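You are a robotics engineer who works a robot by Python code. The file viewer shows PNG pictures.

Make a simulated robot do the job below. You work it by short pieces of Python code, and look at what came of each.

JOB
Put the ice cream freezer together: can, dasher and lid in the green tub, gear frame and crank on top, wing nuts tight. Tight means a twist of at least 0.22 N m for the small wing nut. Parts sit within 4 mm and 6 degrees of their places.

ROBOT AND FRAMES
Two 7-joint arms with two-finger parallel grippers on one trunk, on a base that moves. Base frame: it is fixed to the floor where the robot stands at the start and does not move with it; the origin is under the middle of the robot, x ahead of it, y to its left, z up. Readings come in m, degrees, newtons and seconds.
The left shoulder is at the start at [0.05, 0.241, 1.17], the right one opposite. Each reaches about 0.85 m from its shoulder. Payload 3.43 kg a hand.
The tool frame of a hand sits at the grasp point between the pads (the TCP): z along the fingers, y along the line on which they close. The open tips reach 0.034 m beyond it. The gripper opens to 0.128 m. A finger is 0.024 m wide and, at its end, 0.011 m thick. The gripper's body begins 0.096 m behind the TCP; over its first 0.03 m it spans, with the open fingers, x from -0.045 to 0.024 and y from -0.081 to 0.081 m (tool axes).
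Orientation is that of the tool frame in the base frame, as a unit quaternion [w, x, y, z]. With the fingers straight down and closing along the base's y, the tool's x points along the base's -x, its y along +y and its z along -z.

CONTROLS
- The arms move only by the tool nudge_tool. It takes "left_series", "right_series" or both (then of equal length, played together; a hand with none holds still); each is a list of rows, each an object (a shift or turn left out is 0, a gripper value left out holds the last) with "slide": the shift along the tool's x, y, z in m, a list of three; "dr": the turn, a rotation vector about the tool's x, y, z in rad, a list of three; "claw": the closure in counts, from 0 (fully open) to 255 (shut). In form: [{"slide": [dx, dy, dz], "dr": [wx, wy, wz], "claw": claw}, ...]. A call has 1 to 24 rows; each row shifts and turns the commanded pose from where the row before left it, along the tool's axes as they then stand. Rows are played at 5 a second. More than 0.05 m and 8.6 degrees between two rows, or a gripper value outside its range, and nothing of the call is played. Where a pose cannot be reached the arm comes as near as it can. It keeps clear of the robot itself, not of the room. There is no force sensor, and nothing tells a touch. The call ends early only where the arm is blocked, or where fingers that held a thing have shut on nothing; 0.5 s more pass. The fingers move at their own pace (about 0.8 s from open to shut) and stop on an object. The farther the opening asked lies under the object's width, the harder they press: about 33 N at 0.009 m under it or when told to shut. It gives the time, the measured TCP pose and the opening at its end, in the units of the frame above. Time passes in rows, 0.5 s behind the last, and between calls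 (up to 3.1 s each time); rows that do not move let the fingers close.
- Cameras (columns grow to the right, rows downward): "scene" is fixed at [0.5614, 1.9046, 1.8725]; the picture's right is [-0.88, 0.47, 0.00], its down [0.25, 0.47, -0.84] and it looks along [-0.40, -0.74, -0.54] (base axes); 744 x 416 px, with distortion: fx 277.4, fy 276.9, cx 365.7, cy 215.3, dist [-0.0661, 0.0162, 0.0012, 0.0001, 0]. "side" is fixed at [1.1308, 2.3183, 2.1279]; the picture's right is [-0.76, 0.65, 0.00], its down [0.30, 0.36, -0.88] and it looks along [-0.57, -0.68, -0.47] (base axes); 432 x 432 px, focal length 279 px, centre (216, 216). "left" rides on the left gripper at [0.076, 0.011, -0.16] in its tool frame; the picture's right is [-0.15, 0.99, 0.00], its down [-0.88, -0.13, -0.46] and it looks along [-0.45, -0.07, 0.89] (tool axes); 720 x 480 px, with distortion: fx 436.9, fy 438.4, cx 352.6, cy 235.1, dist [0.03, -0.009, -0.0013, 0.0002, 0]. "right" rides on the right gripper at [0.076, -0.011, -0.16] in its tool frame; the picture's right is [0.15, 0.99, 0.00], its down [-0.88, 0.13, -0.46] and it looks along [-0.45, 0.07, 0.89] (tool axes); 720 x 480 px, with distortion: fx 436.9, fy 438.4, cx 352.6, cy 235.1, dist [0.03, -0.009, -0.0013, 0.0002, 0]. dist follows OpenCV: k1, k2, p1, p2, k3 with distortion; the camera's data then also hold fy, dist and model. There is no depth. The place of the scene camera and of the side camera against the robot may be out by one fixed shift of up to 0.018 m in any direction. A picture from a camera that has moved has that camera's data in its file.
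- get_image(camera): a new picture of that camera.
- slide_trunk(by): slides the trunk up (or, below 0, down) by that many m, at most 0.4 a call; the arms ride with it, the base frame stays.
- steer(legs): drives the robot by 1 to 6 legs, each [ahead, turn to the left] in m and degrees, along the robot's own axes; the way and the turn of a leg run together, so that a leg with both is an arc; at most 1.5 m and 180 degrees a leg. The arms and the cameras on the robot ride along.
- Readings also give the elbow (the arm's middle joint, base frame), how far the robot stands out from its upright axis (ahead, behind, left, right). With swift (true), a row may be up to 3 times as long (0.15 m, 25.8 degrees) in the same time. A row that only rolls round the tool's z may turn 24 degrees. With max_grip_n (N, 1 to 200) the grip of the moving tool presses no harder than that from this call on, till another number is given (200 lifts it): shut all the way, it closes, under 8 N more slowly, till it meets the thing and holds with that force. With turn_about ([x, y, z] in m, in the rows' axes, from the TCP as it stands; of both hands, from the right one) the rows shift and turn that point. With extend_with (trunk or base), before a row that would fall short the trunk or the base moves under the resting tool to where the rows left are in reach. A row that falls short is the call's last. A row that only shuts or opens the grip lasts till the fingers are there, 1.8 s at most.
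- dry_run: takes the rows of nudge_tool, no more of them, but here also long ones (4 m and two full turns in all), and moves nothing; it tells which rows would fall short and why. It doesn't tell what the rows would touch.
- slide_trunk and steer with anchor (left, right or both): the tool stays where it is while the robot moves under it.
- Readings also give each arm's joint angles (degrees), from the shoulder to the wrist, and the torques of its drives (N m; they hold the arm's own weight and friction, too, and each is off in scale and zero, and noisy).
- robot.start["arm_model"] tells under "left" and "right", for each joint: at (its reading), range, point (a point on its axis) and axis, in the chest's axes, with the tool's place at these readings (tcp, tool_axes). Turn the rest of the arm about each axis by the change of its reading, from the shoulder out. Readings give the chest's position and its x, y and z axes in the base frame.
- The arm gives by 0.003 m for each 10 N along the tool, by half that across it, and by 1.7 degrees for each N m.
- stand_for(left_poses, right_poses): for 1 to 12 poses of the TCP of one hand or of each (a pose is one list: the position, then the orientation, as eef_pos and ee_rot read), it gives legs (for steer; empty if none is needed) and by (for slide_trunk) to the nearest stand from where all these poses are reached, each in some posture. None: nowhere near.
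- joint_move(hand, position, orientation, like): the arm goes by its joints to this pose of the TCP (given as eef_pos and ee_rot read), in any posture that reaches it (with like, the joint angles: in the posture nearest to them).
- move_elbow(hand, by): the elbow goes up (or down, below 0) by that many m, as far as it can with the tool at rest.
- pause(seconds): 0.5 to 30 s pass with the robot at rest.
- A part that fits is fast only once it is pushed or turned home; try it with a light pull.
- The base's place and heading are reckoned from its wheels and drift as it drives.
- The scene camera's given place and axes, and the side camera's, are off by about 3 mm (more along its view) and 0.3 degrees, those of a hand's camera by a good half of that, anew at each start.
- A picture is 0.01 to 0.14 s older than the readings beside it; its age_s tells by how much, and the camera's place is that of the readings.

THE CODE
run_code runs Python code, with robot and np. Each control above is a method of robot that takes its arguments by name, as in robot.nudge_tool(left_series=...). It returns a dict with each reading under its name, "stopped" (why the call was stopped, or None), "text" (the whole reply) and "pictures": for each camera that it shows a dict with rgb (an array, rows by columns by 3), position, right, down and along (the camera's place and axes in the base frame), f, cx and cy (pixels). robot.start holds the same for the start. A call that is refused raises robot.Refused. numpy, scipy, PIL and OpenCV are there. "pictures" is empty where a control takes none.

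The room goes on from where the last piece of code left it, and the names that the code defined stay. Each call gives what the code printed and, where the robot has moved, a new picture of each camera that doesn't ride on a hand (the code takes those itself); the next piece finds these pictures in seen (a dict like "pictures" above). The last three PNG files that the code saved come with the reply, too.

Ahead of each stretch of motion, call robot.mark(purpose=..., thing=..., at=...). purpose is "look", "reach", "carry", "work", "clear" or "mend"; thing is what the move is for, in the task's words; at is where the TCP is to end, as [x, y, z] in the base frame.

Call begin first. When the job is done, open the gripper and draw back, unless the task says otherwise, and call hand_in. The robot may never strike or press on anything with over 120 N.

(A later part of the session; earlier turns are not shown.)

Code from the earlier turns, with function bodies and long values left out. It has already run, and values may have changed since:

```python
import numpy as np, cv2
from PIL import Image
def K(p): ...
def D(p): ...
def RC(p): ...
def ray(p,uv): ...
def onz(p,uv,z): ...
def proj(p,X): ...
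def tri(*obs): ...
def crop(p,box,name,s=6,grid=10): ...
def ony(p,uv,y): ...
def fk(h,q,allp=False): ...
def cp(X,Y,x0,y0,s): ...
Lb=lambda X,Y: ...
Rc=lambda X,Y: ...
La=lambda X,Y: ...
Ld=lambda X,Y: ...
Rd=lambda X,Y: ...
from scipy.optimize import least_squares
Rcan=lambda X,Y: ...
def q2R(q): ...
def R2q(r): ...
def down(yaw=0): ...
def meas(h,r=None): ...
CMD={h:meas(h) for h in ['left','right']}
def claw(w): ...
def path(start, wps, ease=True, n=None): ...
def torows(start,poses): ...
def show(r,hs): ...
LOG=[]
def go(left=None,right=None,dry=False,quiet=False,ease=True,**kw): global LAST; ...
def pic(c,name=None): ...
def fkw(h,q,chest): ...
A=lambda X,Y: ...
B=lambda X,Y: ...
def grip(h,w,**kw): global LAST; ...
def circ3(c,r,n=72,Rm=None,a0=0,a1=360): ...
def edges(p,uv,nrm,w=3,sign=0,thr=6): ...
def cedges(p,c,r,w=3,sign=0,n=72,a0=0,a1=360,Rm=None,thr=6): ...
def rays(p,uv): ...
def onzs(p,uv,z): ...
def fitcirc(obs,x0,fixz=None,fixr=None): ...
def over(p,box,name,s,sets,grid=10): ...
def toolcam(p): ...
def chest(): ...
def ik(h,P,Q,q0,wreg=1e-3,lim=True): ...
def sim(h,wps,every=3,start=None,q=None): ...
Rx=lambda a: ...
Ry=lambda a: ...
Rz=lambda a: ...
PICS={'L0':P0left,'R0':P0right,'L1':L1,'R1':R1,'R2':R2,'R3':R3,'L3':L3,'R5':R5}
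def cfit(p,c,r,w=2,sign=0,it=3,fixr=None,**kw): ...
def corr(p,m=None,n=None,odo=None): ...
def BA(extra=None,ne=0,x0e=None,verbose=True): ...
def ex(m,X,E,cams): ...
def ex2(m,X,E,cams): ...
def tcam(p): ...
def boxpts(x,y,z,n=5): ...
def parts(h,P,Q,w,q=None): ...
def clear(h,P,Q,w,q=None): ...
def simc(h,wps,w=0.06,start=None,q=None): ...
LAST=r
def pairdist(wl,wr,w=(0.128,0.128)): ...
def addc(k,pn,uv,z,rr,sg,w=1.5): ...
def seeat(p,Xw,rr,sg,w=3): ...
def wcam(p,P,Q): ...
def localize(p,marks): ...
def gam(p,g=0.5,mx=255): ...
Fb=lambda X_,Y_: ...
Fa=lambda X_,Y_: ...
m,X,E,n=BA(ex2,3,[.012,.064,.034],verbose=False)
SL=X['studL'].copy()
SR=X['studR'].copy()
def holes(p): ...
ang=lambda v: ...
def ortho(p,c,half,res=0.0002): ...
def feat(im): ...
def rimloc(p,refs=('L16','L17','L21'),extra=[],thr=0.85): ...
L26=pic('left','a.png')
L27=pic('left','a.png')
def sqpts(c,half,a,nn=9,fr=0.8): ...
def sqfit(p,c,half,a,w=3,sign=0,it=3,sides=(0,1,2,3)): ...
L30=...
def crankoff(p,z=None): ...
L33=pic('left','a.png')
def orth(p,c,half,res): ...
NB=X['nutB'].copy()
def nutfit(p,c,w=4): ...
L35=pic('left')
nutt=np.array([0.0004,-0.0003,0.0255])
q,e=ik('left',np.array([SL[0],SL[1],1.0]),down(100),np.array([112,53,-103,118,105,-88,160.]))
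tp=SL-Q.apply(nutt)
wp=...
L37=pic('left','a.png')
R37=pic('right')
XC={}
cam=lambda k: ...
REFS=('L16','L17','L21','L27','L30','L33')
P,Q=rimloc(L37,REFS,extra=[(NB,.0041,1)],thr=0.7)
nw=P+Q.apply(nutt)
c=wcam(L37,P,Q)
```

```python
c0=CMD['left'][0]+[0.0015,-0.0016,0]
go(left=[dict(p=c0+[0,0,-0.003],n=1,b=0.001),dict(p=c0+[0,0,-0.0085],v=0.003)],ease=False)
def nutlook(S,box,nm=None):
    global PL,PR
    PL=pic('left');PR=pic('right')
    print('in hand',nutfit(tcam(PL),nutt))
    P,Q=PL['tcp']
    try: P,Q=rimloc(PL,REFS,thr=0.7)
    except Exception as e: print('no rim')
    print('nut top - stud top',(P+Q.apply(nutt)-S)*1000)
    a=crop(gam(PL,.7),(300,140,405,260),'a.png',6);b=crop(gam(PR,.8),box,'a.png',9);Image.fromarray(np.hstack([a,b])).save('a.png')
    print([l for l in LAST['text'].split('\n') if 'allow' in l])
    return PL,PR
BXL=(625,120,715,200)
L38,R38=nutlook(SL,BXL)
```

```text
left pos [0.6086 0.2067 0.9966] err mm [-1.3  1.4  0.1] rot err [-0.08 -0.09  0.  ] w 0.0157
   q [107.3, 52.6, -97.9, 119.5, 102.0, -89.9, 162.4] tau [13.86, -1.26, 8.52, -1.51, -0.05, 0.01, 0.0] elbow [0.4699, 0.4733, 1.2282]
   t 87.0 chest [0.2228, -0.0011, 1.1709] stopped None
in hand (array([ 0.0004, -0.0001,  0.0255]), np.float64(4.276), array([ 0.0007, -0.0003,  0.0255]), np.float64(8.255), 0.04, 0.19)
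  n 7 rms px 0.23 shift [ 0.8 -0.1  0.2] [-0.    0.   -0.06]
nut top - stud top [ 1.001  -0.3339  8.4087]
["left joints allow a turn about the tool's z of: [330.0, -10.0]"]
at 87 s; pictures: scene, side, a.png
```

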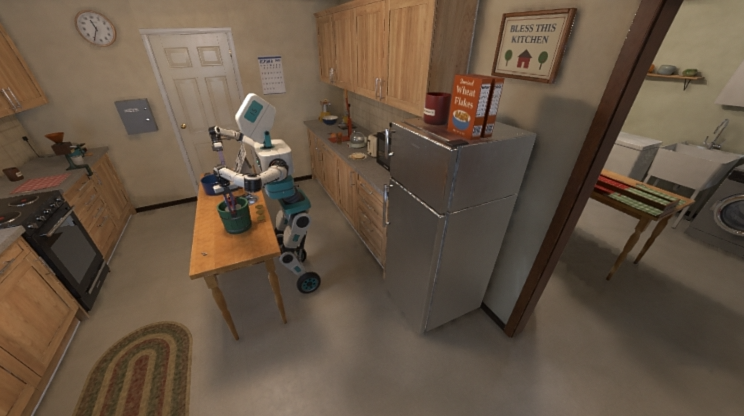

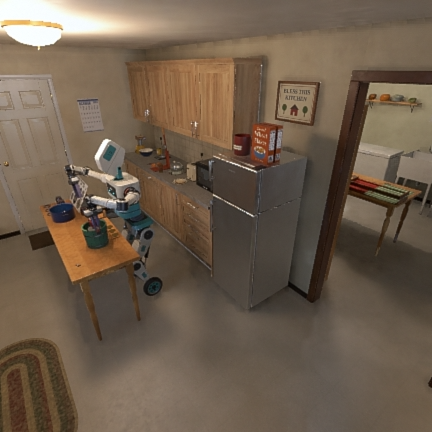

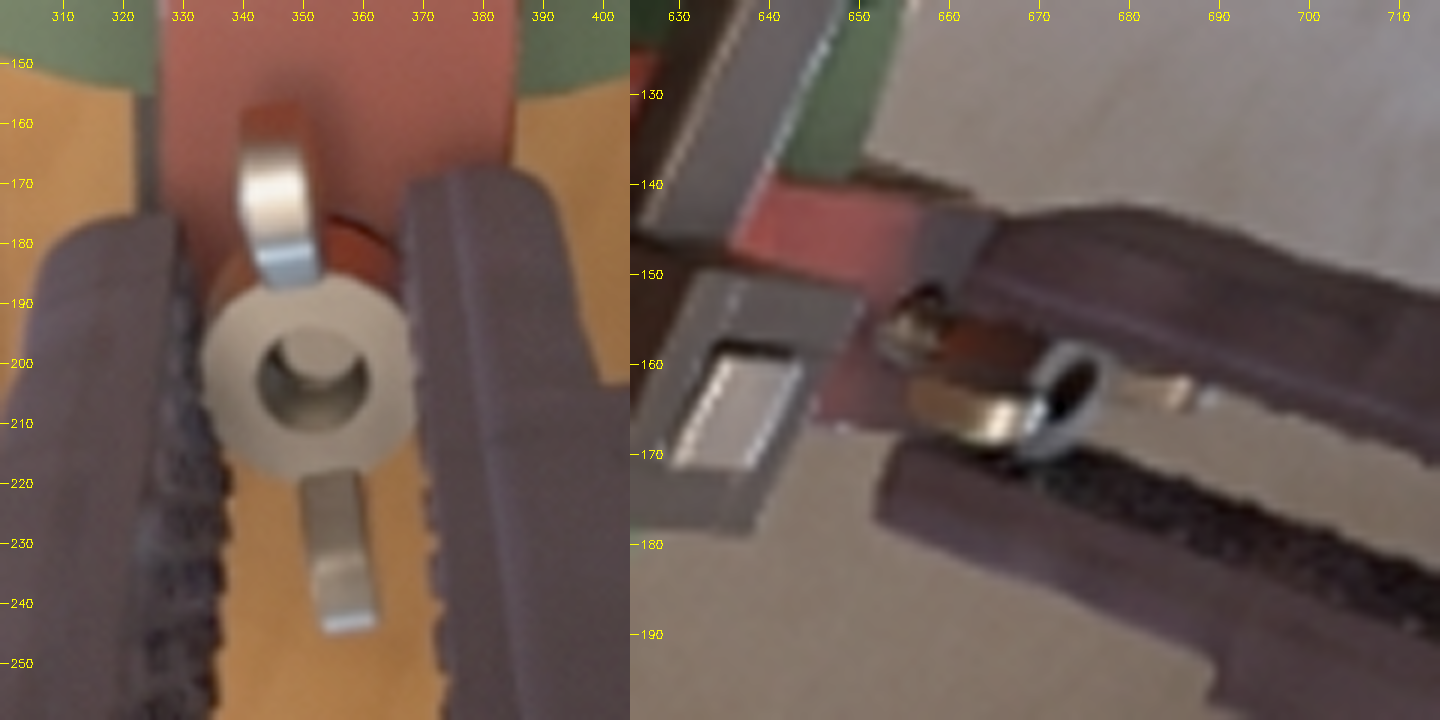

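```python
go(left=[dict(p=CMD['left'][0]+[-0.0006,0.0001,-0.0045],v=0.0025)],ease=False)
L39,R39=nutlook(SL,BXL)
```

```text
left pos [0.6084 0.2071 0.9917] err mm [-0.9  1.7 -0.3] rot err [-0.14 -0.33 -0.16] w 0.0157
   q [106.9, 52.9, -98.1, 119.9, 101.4, -89.4, 162.4] tau [12.51, -0.21, 7.28, -2.36, -0.52, -0.15, -0.04] elbow [0.4736, 0.4735, 1.2258]
   t 88.2 chest [0.2226, -0.0012, 1.171] stopped None
in hand (array([ 0.0005, -0.0001,  0.0255]), np.float64(4.26), array([ 0.0006, -0.0003,  0.0255]), np.float64(8.339), 0.03, 0.21)
  n 7 rms px 0.15 shift [ 0.2 -0.3  1.1] [-0.    0.   -0.03]
nut top - stud top [ 0.3106 -0.1614  4.3858]
["left joints allow a turn about the tool's z of: [330.0, -10.0]"]
at 88 s; pictures: scene, side, a.png
```

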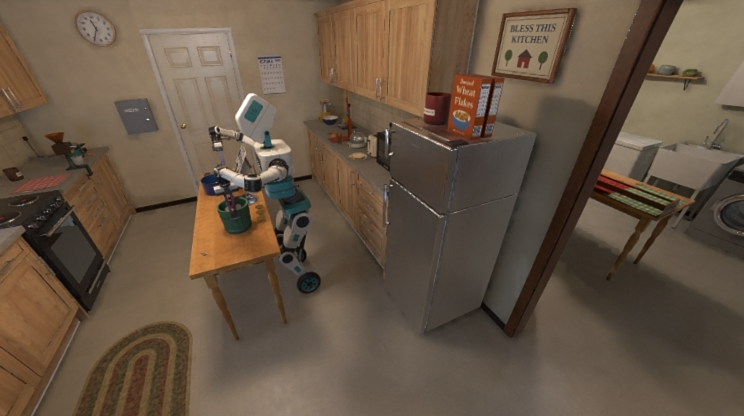

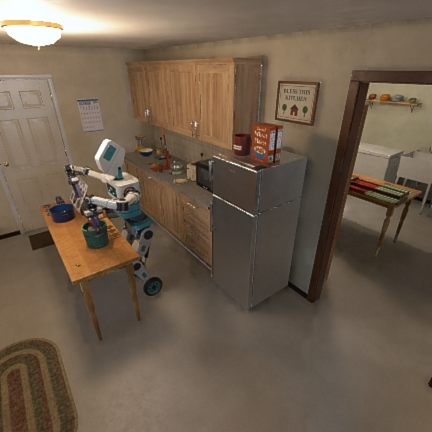

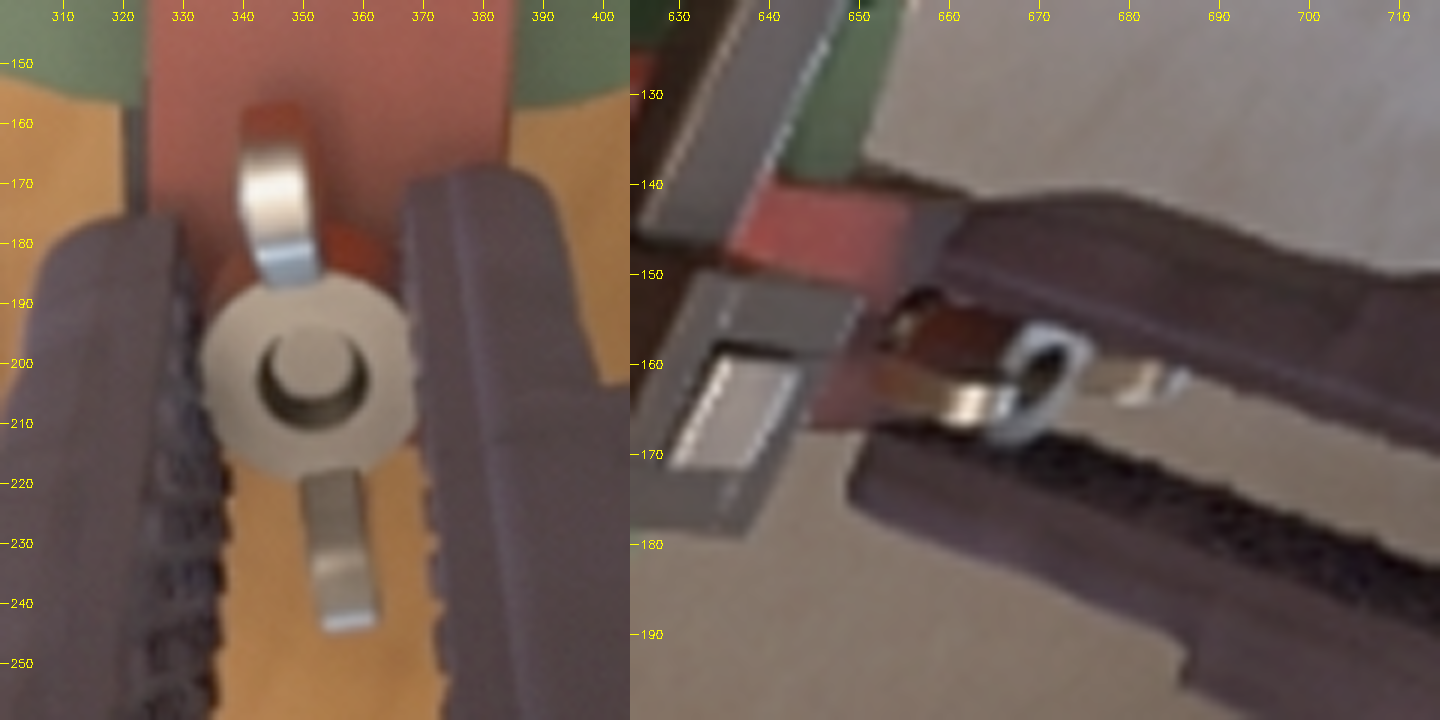

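```python
go(left=[dict(p=CMD['left'][0]+[-0.0003,0.0001,-0.0025],v=0.0025)],ease=False)
L40,R40=nutlook(SL,BXL)
```

```text
left pos [0.6084 0.2071 0.9917] err mm [-0.6  1.6  2.2] rot err [-0.15 -0.17 -0.16] w 0.0157
   q [106.8, 52.7, -98.1, 119.7, 101.4, -89.5, 162.3] tau [11.02, -0.45, 6.1, -2.59, -0.96, 0.25, -0.01] elbow [0.4702, 0.4747, 1.2251]
   t 88.9 chest [0.222, -0.0005, 1.1707] stopped None
in hand (array([ 0.0005, -0.0001,  0.0255]), np.float64(4.263), array([ 0.0006, -0.0003,  0.0255]), np.float64(8.349), 0.04, 0.21)
  n 7 rms px 0.19 shift [ 0.3 -0.3  1.6] [-0.01 -0.   -0.02]
nut top - stud top [ 0.3708 -0.1385  4.8807]
["left joints allow a turn about the tool's z of: [330.0, -10.0]"]
at 89 s; pictures: scene, side, a.png
```

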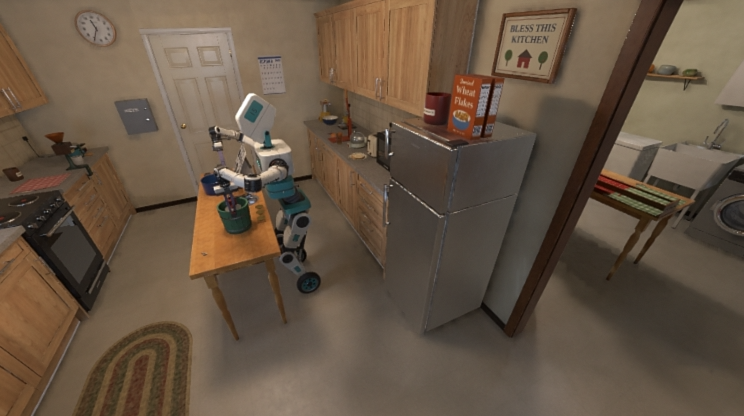

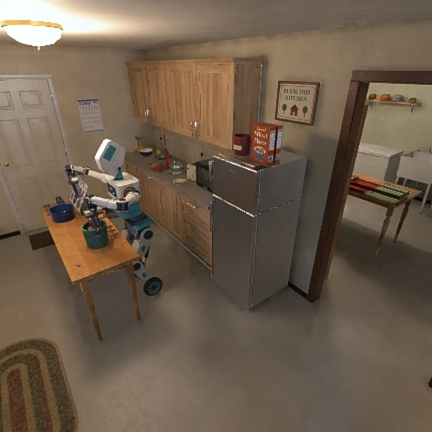

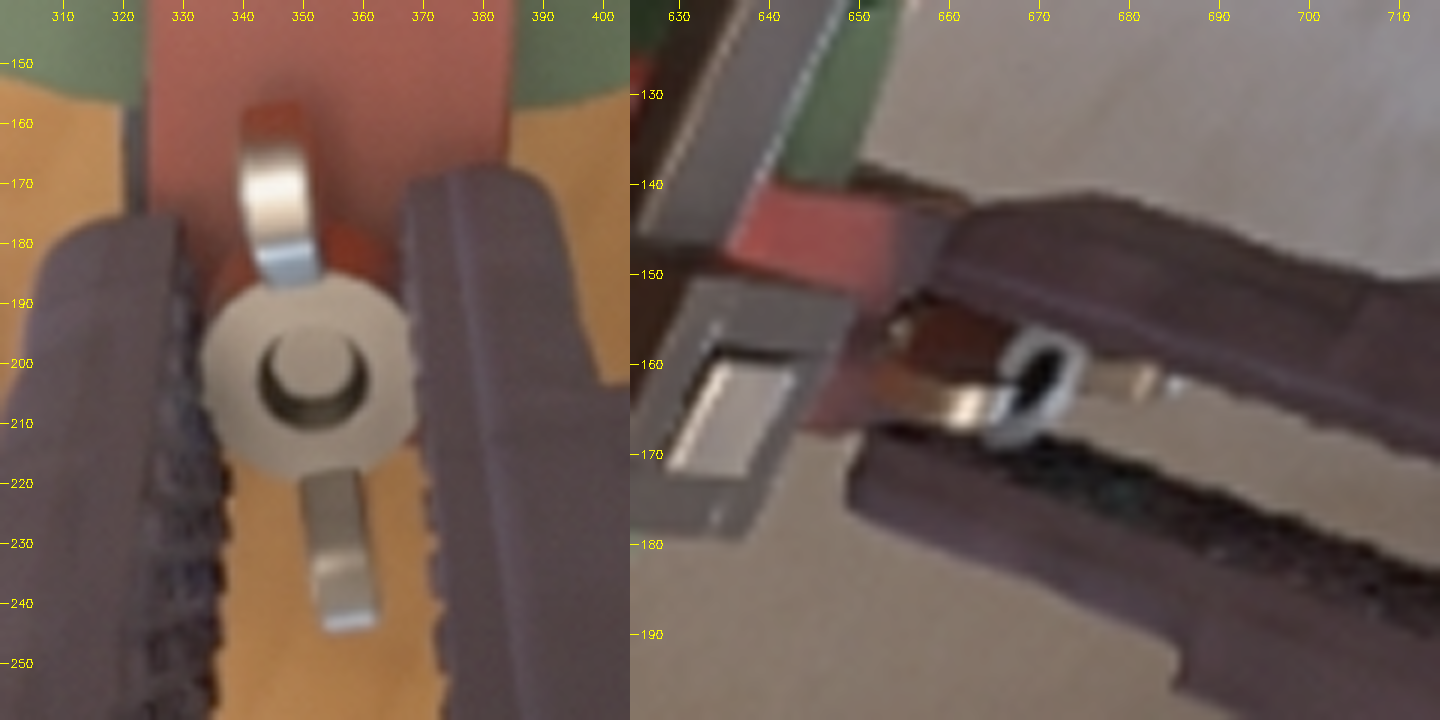

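```python
def roll(deg,dz=0,step=22,ax=(0.0003,-0.0001),w=None,pre=0,dxy=(0,0),**kw):
    # turn clockwise (seen from above) by deg about the nut's axis, sinking by dz
    global LAST
    P,Q=CMD['left'];a=np.array([ax[0],ax[1],0]);cen=P+Q.apply(a)
    N=max(1,int(np.ceil(abs(deg)/step-1e-6)));wg=np.ones(N)
    if N>3: wg=np.r_[.5,np.ones(N-1),.5]
    poses=[(P,Q,w)]*pre
    for u in np.cumsum(wg)/wg.sum():
        Qi=Q*Rz(deg*u);poses.append((cen-Qi.apply(a)+np.array([dxy[0],dxy[1],-dz])*u,Qi,w))
    rows=torows(CMD['left'],poses)
    for r in rows: r['dr'][0]=r['dr'][1]=0.0
    r=robot.nudge_tool(left_series=rows,**kw);LAST=r;LOG.append({k:v for k,v in r.items() if k!='pictures'})
    CMD['left']=poses[-1][:2];show(r,['left'])
    if r['stopped']: print(r['text']);CMD['left']=meas('left')
    return r
robot.mark(purpose='work',thing='wing nut',at=[float(SL[0]),float(SL[1]),0.987])
roll(180,0.001)
L41,R41=nutlook(SL,BXL);Image.fromarray(L41['rgb']).save('b.png')
```

```text
left pos [0.6099 0.2043 0.9917] err mm [ 0.6 -0.6  3.2] rot err [0.15 0.17 0.32] w 0.0157
   q [99.6, 52.5, -89.8, 119.3, 99.1, -94.2, -16.3] tau [11.87, 0.0, 6.95, -2.07, -1.19, 0.17, -0.04] elbow [0.4755, 0.4735, 1.2037]
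   t 91.3 chest [0.2218, -0.0012, 1.1697] stopped None
in hand (array([ 0.0006, -0.0001,  0.0255]), np.float64(4.251), array([ 0.0003, -0.0002,  0.0255]), np.float64(8.466), 0.05, 0.12)
  n 1 rms px 0.17 shift [-2.7  0.4 -0.9] [ 0.01  0.01 -0.01]
nut top - stud top [-2.0083 -1.3384  2.4174]
["left joints allow a turn about the tool's z of: [150.0, -190.0]"]
at 91 s; pictures: scene, side, a.png, b.png
```

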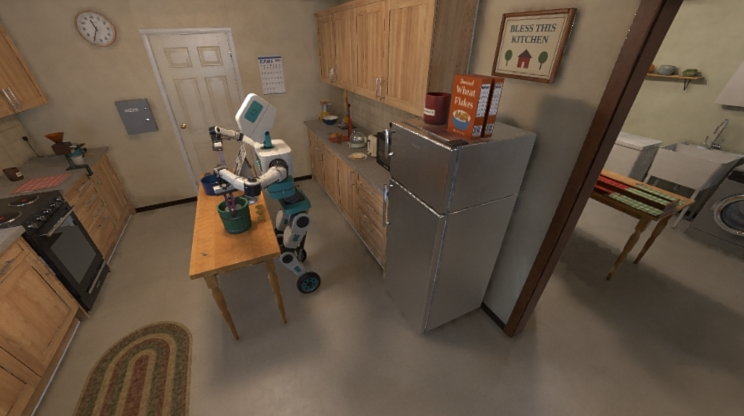

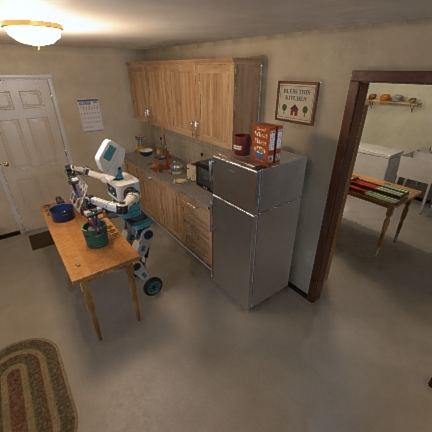

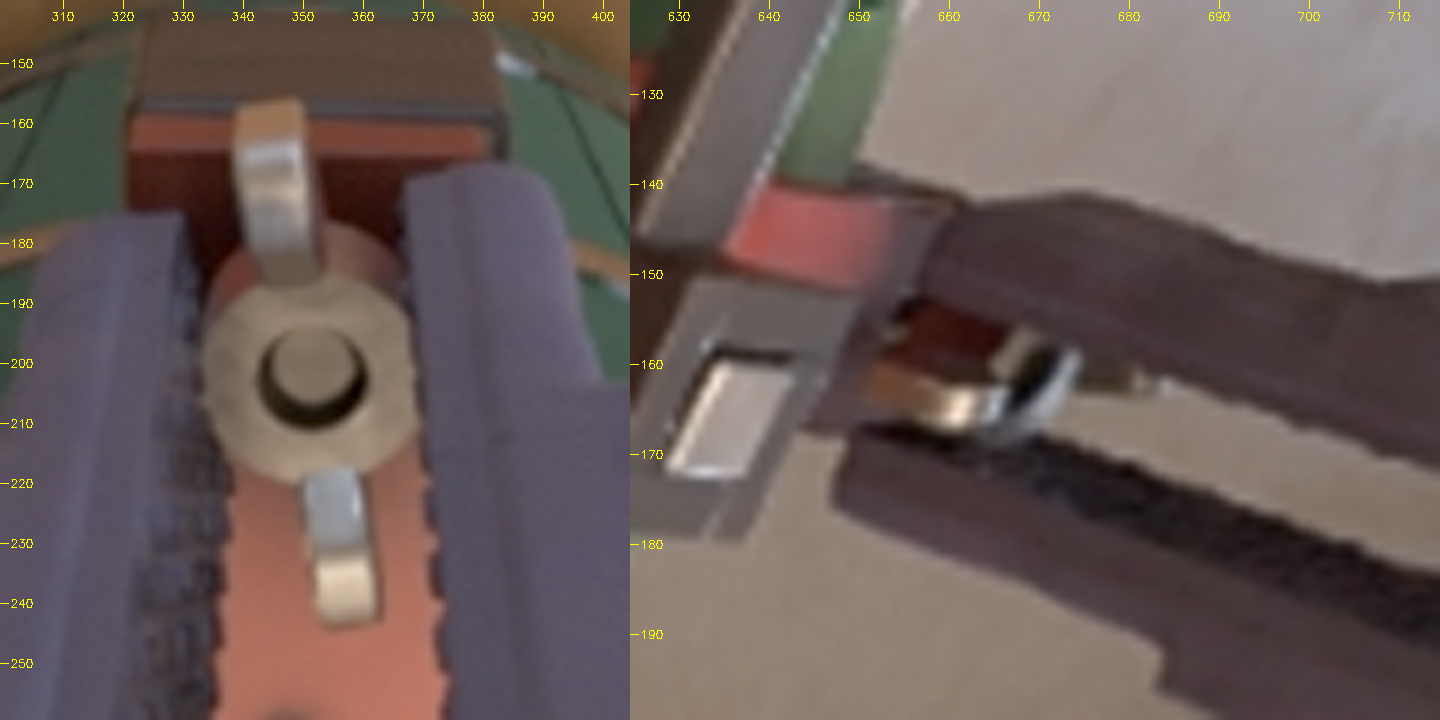

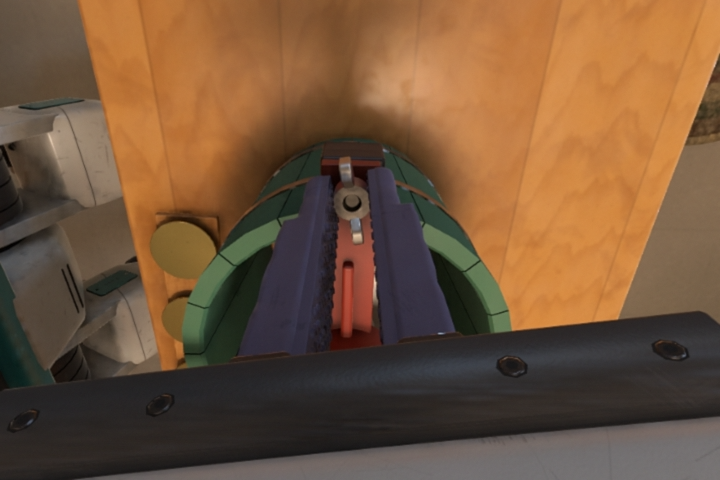

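```python
def depth(p,guess=None):
    t=tcam(p);c1,r1,c2,r2,_,_=nutfit(t,nutt if guess is None else guess)
    e=cedges(t,c1,.0042,1.5,1,24,90,270);h=fitcirc([(t,e)],[*c1,.0042],fixz=c1[2],fixr=.0042)[0]
    best=None
    for off in (-0.001,0,0.001,0.002):
        c=h[:3]+[off,0,0]
        for _ in range(3):
            e=cedges(t,c,.00305,1.6,-1,24,85,275,thr=4)
            if len(e)<8: break
            x,res,k=fitcirc([(t,e)],[*c,.003],fixz=c[2],fixr=.00305);c=x[:3]
        if len(e)>=8 and (best is None or res/k<best[0]): best=(res/k,c,res,k)
    o=t['position'];d=(best[1]-h[:3])
    return 'hole',np.round(h[:2]*1000,2),'stud below nut top mm',round(d[0]/((o[0]-h[0])/(h[2]-o[2]))*1000,2),best[2:]
for p in (L39,L40,L41): print(depth(p))
roll(152,0.0005)
L42,R42=nutlook(SL,BXL);print(depth(L42))
```

```text
('hole', array([ 0.43, -0.12]), 'stud below nut top mm', np.float64(3.74), (0.06, 24))
('hole', array([ 0.44, -0.11]), 'stud below nut top mm', np.float64(3.73), (0.06, 24))
('hole', array([ 0.48, -0.17]), 'stud below nut top mm', np.float64(2.81), (0.04, 24))
left pos [0.6097 0.2065 0.9921] err mm [0.8 1.1 4.1] rot err [0.31 0.09 0.31] w 0.0157
   q [96.2, 52.5, -86.0, 119.4, 97.7, -96.2, -167.9] tau [11.4, -1.18, 5.63, -2.03, -0.93, 0.76, -0.05] elbow [0.4771, 0.4757, 1.1946]
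   t 93.2 chest [0.2217, -0.0009, 1.1702] stopped None
in hand (array([ 0.0004, -0.0001,  0.0255]), np.float64(4.284), array([ 0.0002, -0.0001,  0.0255]), np.float64(8.479), 0.05, 0.13)
  n 7 rms px 1.47 shift [-0.6 -0.1 -0.6] [ 0.02 -0.01 -0.  ]
nut top - stud top [ 0.7371 -0.1355  3.0768]
["left joints allow a turn about the tool's z of: [0.0, -340.0]"]
('hole', array([ 0.22, -0.11]), 'stud below nut top mm', np.float64(2.81), (0.03, 24))
at 93 s; pictures: scene, side, a.png
```

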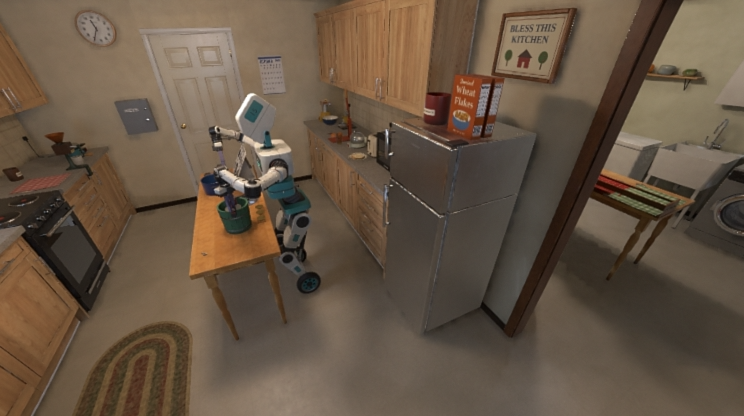

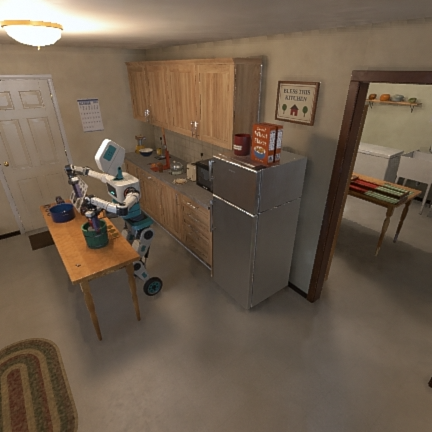

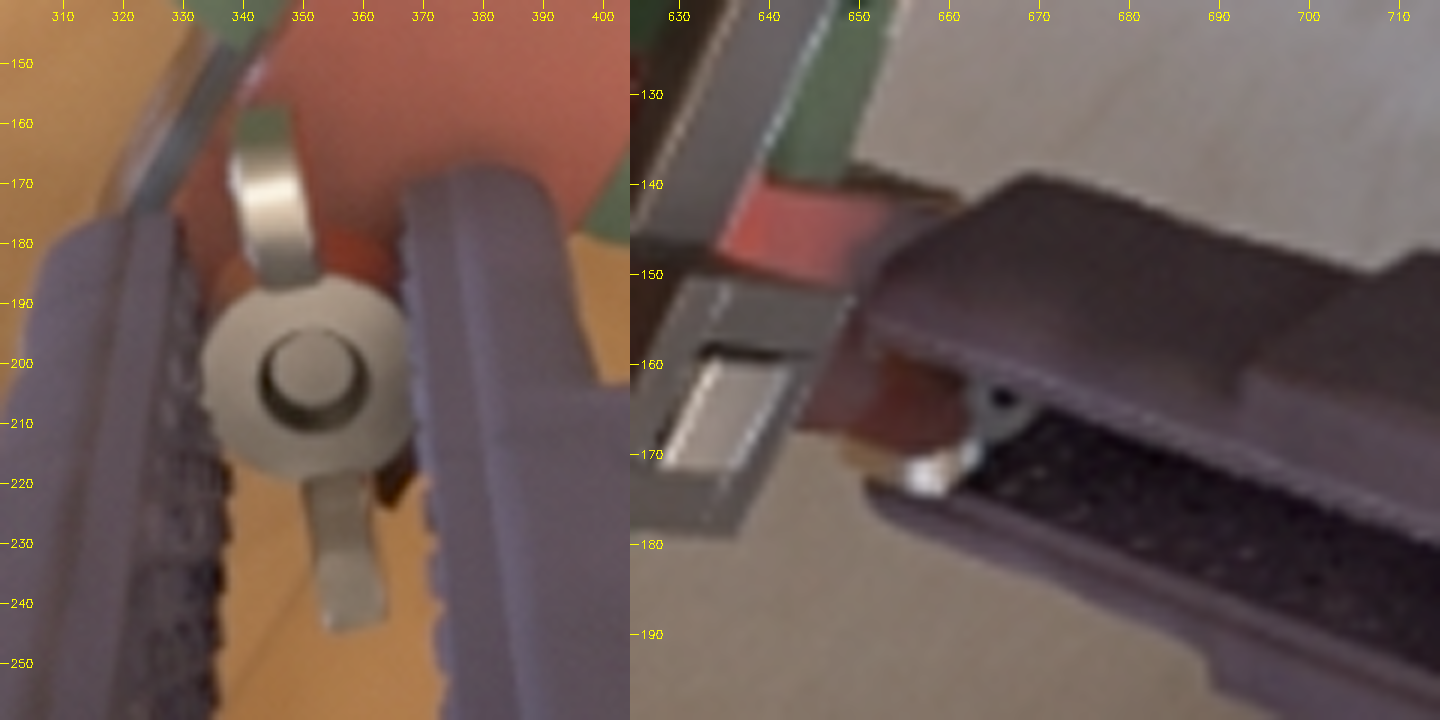

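```python
def play(poses,**kw):
    global LAST
    rows=torows(CMD['left'],poses)
    for r in rows:
        r['dr'][0]=r['dr'][1]=0.0
        if max(map(abs,r['dr']+r['slide']))<1e-9: del r['dr'],r['slide']
    r=robot.nudge_tool(left_series=rows,**kw);LAST=r;LOG.append({k:v for k,v in r.items() if k!='pictures'})
    CMD['left']=poses[-1][:2];show(r,['left'])
    if r['stopped']: print(r['text']);CMD['left']=meas('left')
    return r
def unwind(deg,zend,zlift=0.9985,w=0.049):
    P,Q=CMD['left'];poses=[(P,Q,w)]
    N=int(np.ceil(deg/23.5));wg=np.r_[.35,np.ones(N-1),.65];us=np.cumsum(wg)/wg.sum()
    for i,u in enumerate(us):
        z=zend if i==len(us)-1 else max(zlift,zend)
        poses.append((np.array([P[0],P[1],z]),Q*Rz(-deg*u),w))
    return play(poses)
def yawof(Q): return ang(Q.apply([-1,0,0]))
robot.mark(purpose='work',thing='wing nut',at=[float(SL[0]),float(SL[1]),0.991])
unwind(337,0.991)
L43,R43=nutlook(SL,BXL);print(depth(L43),yawof(CMD['left'][1]))
```

```text
Traceback (most recent call last):
  File "code75", line 21, in <module>
    unwind(337,0.991)
    ~~~~~~^^^^^^^^^^^
  File "code75", line 18, in unwind
    return play(poses)
  File "code75", line 8, in play
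    r=robot.nudge_tool(left_series=rows,**kw);LAST=r;LOG.append({k:v for k,v in r.items() if k!='pictures'})
Refused: row 17 steps farther than a row can; nothing moved
at 93 s; pictures: scene, side
```

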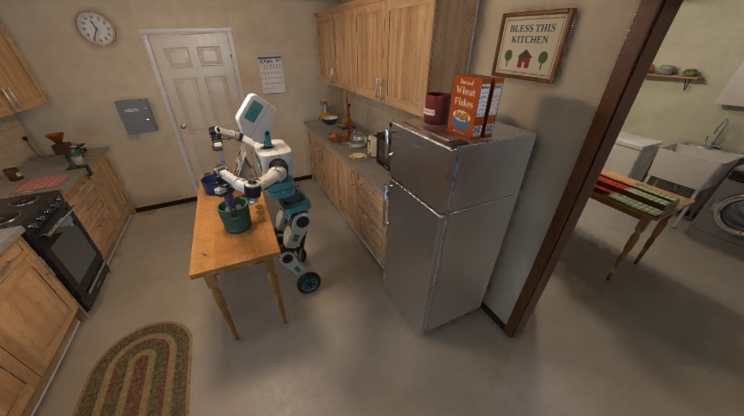

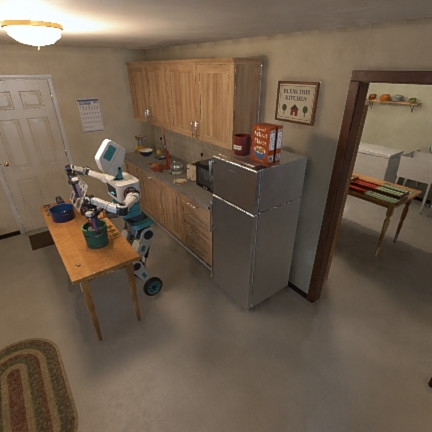

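```python
def unwind_poses(P,Q,deg,zend,zlift=0.9985,w=0.049,xy=None):
    poses=[(P,Q,w)];xy=P[:2] if xy is None else xy
    N=int(np.ceil((deg-16.4)/23.7));us=np.cumsum(np.r_[8.2,np.full(N,(deg-16.4)/N),8.2])
    for i,u in enumerate(us):
        z=zend if i==len(us)-1 else max(zlift,zend)
        poses.append((np.array([xy[0],xy[1],z]),Q*Rz(-u),w))
    return poses
def unwind(deg,zend,**kw): return play(unwind_poses(*CMD['left'],deg,zend,**kw))
unwind(337,0.991)
L43,R43=nutlook(SL,BXL);print(depth(L43),yawof(CMD['left'][1]))
```

```text
left pos [0.6081 0.2056 0.9927] err mm [-0.8  0.2  1.7] rot err [0.15 0.18 0.2 ] w 0.0488
   q [108.1, 52.2, -99.8, 119.6, 102.0, -88.8, 167.8] tau [13.45, -0.56, 8.26, -1.49, -0.06, 0.04, 0.03] elbow [0.4719, 0.4724, 1.23]
   t 97.7 chest [0.2227, -0.0009, 1.1709] stopped None
in hand (array([-0.0003, -0.0009,  0.0255]), np.float64(4.282), array([-0.0004, -0.0009,  0.0255]), np.float64(8.543), 0.05, 0.05)
  n 5 rms px 0.08 shift [ 0.3 -0.1 -0.4] [ 0.   -0.01  0.02]
nut top - stud top [-0.0933 -1.2103  3.8911]
["left joints allow a turn about the tool's z of: [340.0, 0.0]"]
('hole', array([-0.46, -0.91]), 'stud below nut top mm', np.float64(2.54), (0.03, 24)) 100.99999999999996
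at 98 s; pictures: scene, side, a.png
```

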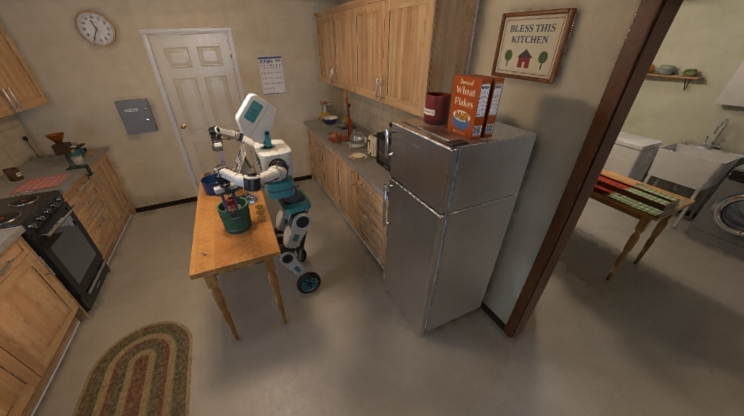

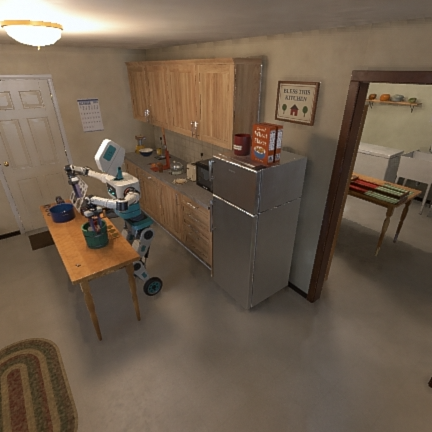

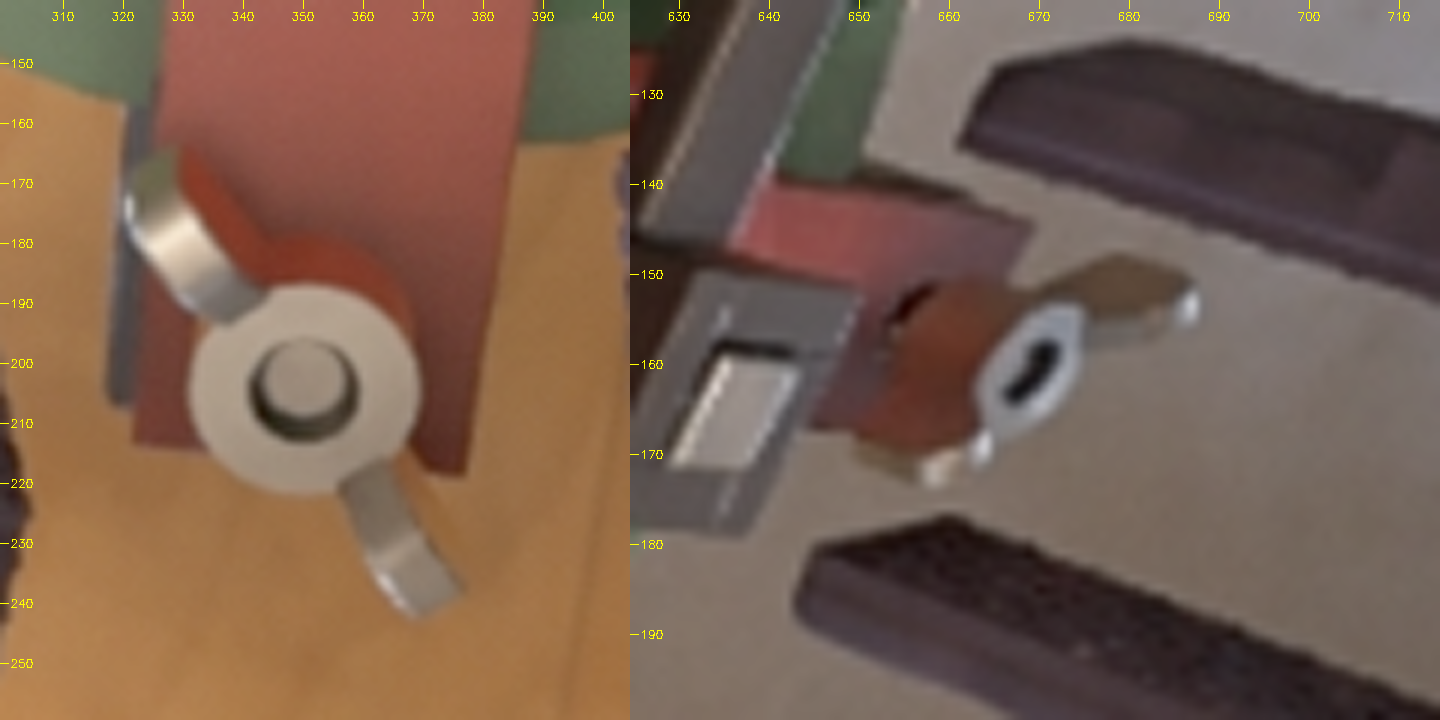

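```python
def turn_poses(P,Q,deg,shift=(0,0,0),pitch=0.00125,step=23.5):
    P=P+np.array(shift);poses=([(P,Q,None)] if np.any(shift) else [])+[(P,Q,0.0)]
    N=int(np.ceil(deg/step));wg=np.r_[.5,np.ones(N-1),.5]
    for u in np.cumsum(wg)/wg.sum(): poses.append((P-[0,0,pitch*deg*u/360],Q*Rz(deg*u),0.0))
    return poses
def turn(deg,**kw): return play(turn_poses(*CMD['left'],deg,**kw))
robot.mark(purpose='work',thing='wing nut',at=[float(SL[0]),float(SL[1]),0.990])
turn(337,shift=(0.0006,0.0008,-0.0005))
L44,R44=nutlook(SL,BXL);print(depth(L44),yawof(CMD['left'][1]),CMD['left'][0])
```

```text
left pos [0.6079 0.206  0.9885] err mm [-1.6 -0.2 -0.8] rot err [ 0.    0.   -0.21] w 0.0152
   q [95.6, 53.0, -85.7, 119.9, 97.4, -95.9, -168.5] tau [14.78, 0.31, 9.76, -2.13, -0.91, 0.03, -0.01] elbow [0.4728, 0.4754, 1.1918]
   t 102.0 chest [0.2226, -0.0011, 1.1712] stopped None
in hand (array([ 0.0005, -0.0002,  0.0255]), np.float64(4.31), array([ 0.0007, -0.0001,  0.0255]), np.float64(8.292), 0.03, 0.18)
  n 6 rms px 0.32 shift [0.7 1.1 0.6] [ 0.    0.01 -0.04]
nut top - stud top [0.2491 0.4304 0.6912]
["left joints allow a turn about the tool's z of: [0.0, -340.0]"]
('hole', array([ 0.39, -0.2 ]), 'stud below nut top mm', np.float64(1.79), (0.02, 24)) 123.99999999999994 [0.6095 0.2062 0.9893]
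at 102 s; pictures: scene, side, a.png
```

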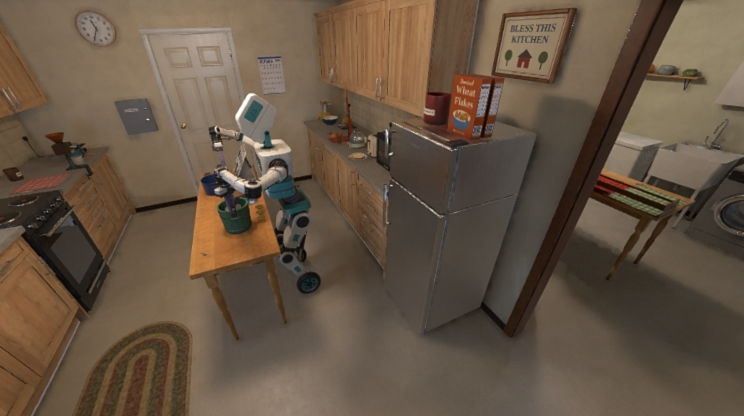

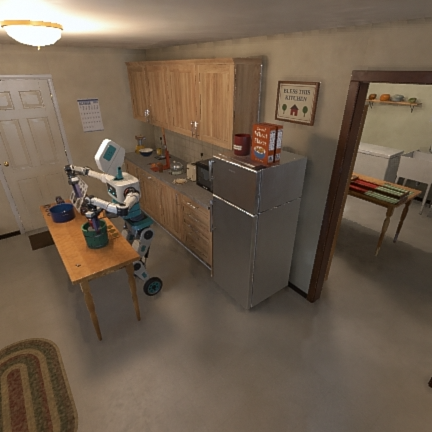

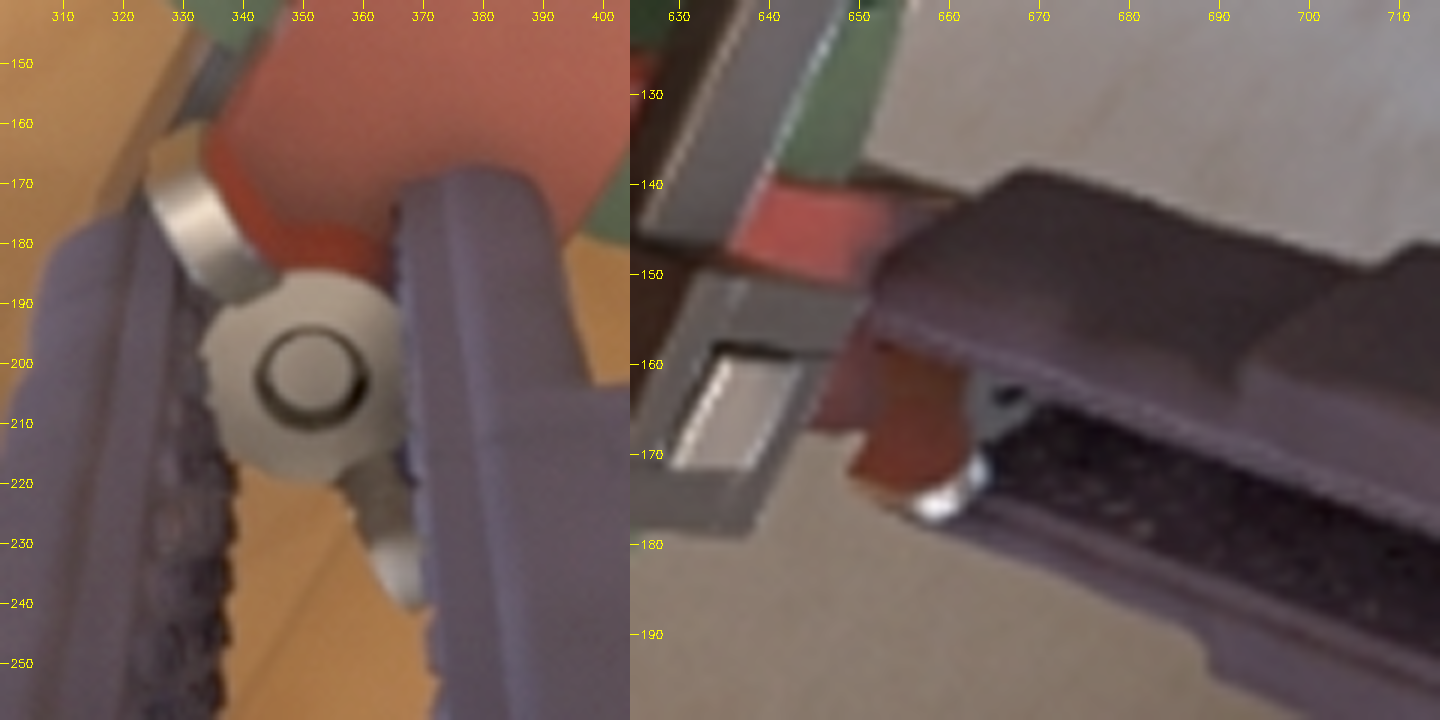

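```python
t=tcam(L35);c1=nutfit(t,[0.0004,-0.0012,0.0255])[0]
uv=proj(t,circ3(c1+[0,0,0.0105],.0042,9,None,150,215));e=edges(t,uv,np.tile([0,1.],(9,1)),3,1,2)
print('nut height via hole',least_squares(lambda z:np.linalg.norm(onzs(t,e,z[0])[:,:2]-c1[:2],axis=1)-.0042,[0.036]).x-0.0255)
c=cam('L22');print('via side',[(z,round(np.linalg.norm(onz(c,cp(165,195,605,120,7),z)[:2]-NB[:2]),4)) for z in (0.757,0.758,0.759,0.760)])
for k,S in (('L',SL),('R',SR)):
    print(k,(localize(L26,[(SL,.0031,-1),(SR,.0031,-1)])[0][2]-0.0487-S[2]))
c=corr(R43);off=np.array(cp(470,402,620,120,10))-proj(c,SL)[0]
over(gam(c,.8),(635,135,695,185),'a.png',16,[proj(c,circ3([*SL[:2],0.950],.0085,40))+off,proj(c,circ3([*SL[:2],0.9555],.0085,40))+off,proj(c,circ3([*SL[:2],0.9657],.0085,40))+off])
```

```text
nut height via hole [0.0102]
via side [(0.757, np.float64(0.0081)), (0.758, np.float64(0.0088)), (0.759, np.float64(0.0095)), (0.76, np.float64(0.0102))]
  mark [0.6 0.4 0. ] (np.float64(0.0031), 0.03, 36)
  mark [-0.4  1.   0. ] (np.float64(0.003), 0.05, 36)
  shift [-0.2 -0.5  0.4] [-0.06  0.    0.14]
L -0.012593156606903189
  mark [0.6 0.4 0. ] (np.float64(0.0031), 0.03, 36)
  mark [-0.4  1.   0. ] (np.float64(0.003), 0.05, 36)
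  shift [-0.2 -0.5  0.4] [-0.06  0.    0.14]
R -0.012672065838192914
at 102 s; pictures: a.png
```

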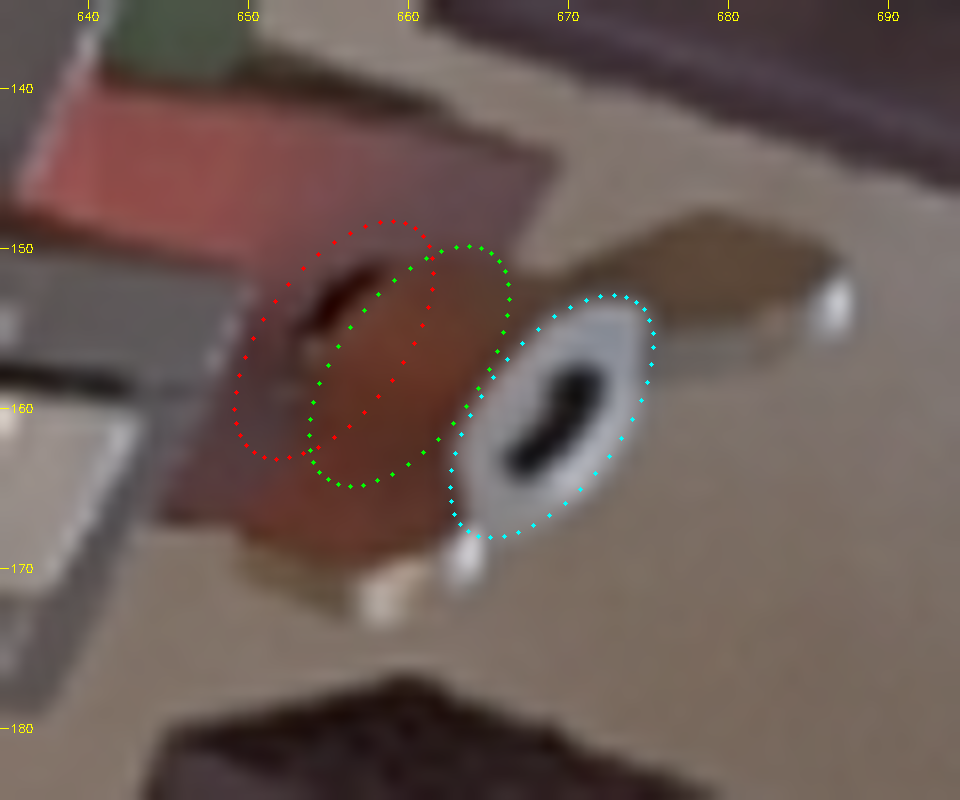

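```python
robot.mark(purpose='work',thing='wing nut',at=[float(SL[0]),float(SL[1]),0.989])
unwind(224,0.9895)
L45=pic('left');print(depth(L45),yawof(CMD['left'][1]));a=crop(gam(L45,.7),(300,140,405,260),'b.png',5)
play(turn_poses(*CMD['left'],224),max_grip_n=15)
L46,R46=nutlook(SL,BXL);print(depth(L46),yawof(CMD['left'][1]),CMD['left'][0])
```

```text
left pos [0.6094 0.205  0.9893] err mm [-0.1 -1.2 -0.2] rot err [-0.11  0.01  0.18] w 0.0487
   q [105.1, 52.6, -96.7, 119.4, 100.6, -90.1, 54.9] tau [13.56, -0.44, 8.5, -0.94, -0.06, 0.01, -0.03] elbow [0.4721, 0.4713, 1.2183]
   t 105.2 chest [0.2228, -0.0007, 1.171] stopped None
('hole', array([ 1.18, -0.54]), 'stud below nut top mm', np.float64(1.39), (0.03, 24)) -12.00000000000007
left pos [0.6086 0.207  0.9881] err mm [-0.9  0.8 -0.6] rot err [ 0.05  0.1  -0.21] w 0.0151
   q [96.4, 53.0, -86.9, 119.7, 97.7, -95.4, -168.8] tau [13.55, 0.18, 8.73, -1.94, -1.27, 0.39, -0.02] elbow [0.4756, 0.4769, 1.1945]
   t 110.1 chest [0.2225, -0.0004, 1.1713] stopped None
in hand (array([ 0.0007, -0.0001,  0.0255]), np.float64(4.283), array([ 0.0008, -0.0001,  0.0255]), np.float64(8.399), 0.02, 0.18)
  n 6 rms px 0.31 shift [-0.   0.2  0.8] [-0.    0.01 -0.05]
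nut top - stud top [0.2069 0.5752 0.4946]
["left joints allow a turn about the tool's z of: [0.0, -340.0]"]
('hole', array([ 0.64, -0.1 ]), 'stud below nut top mm', np.float64(1.12), (0.02, 24)) 123.99999999999991 [0.6095 0.2062 0.9887]
at 110 s; pictures: scene, side, b.png, a.png
```

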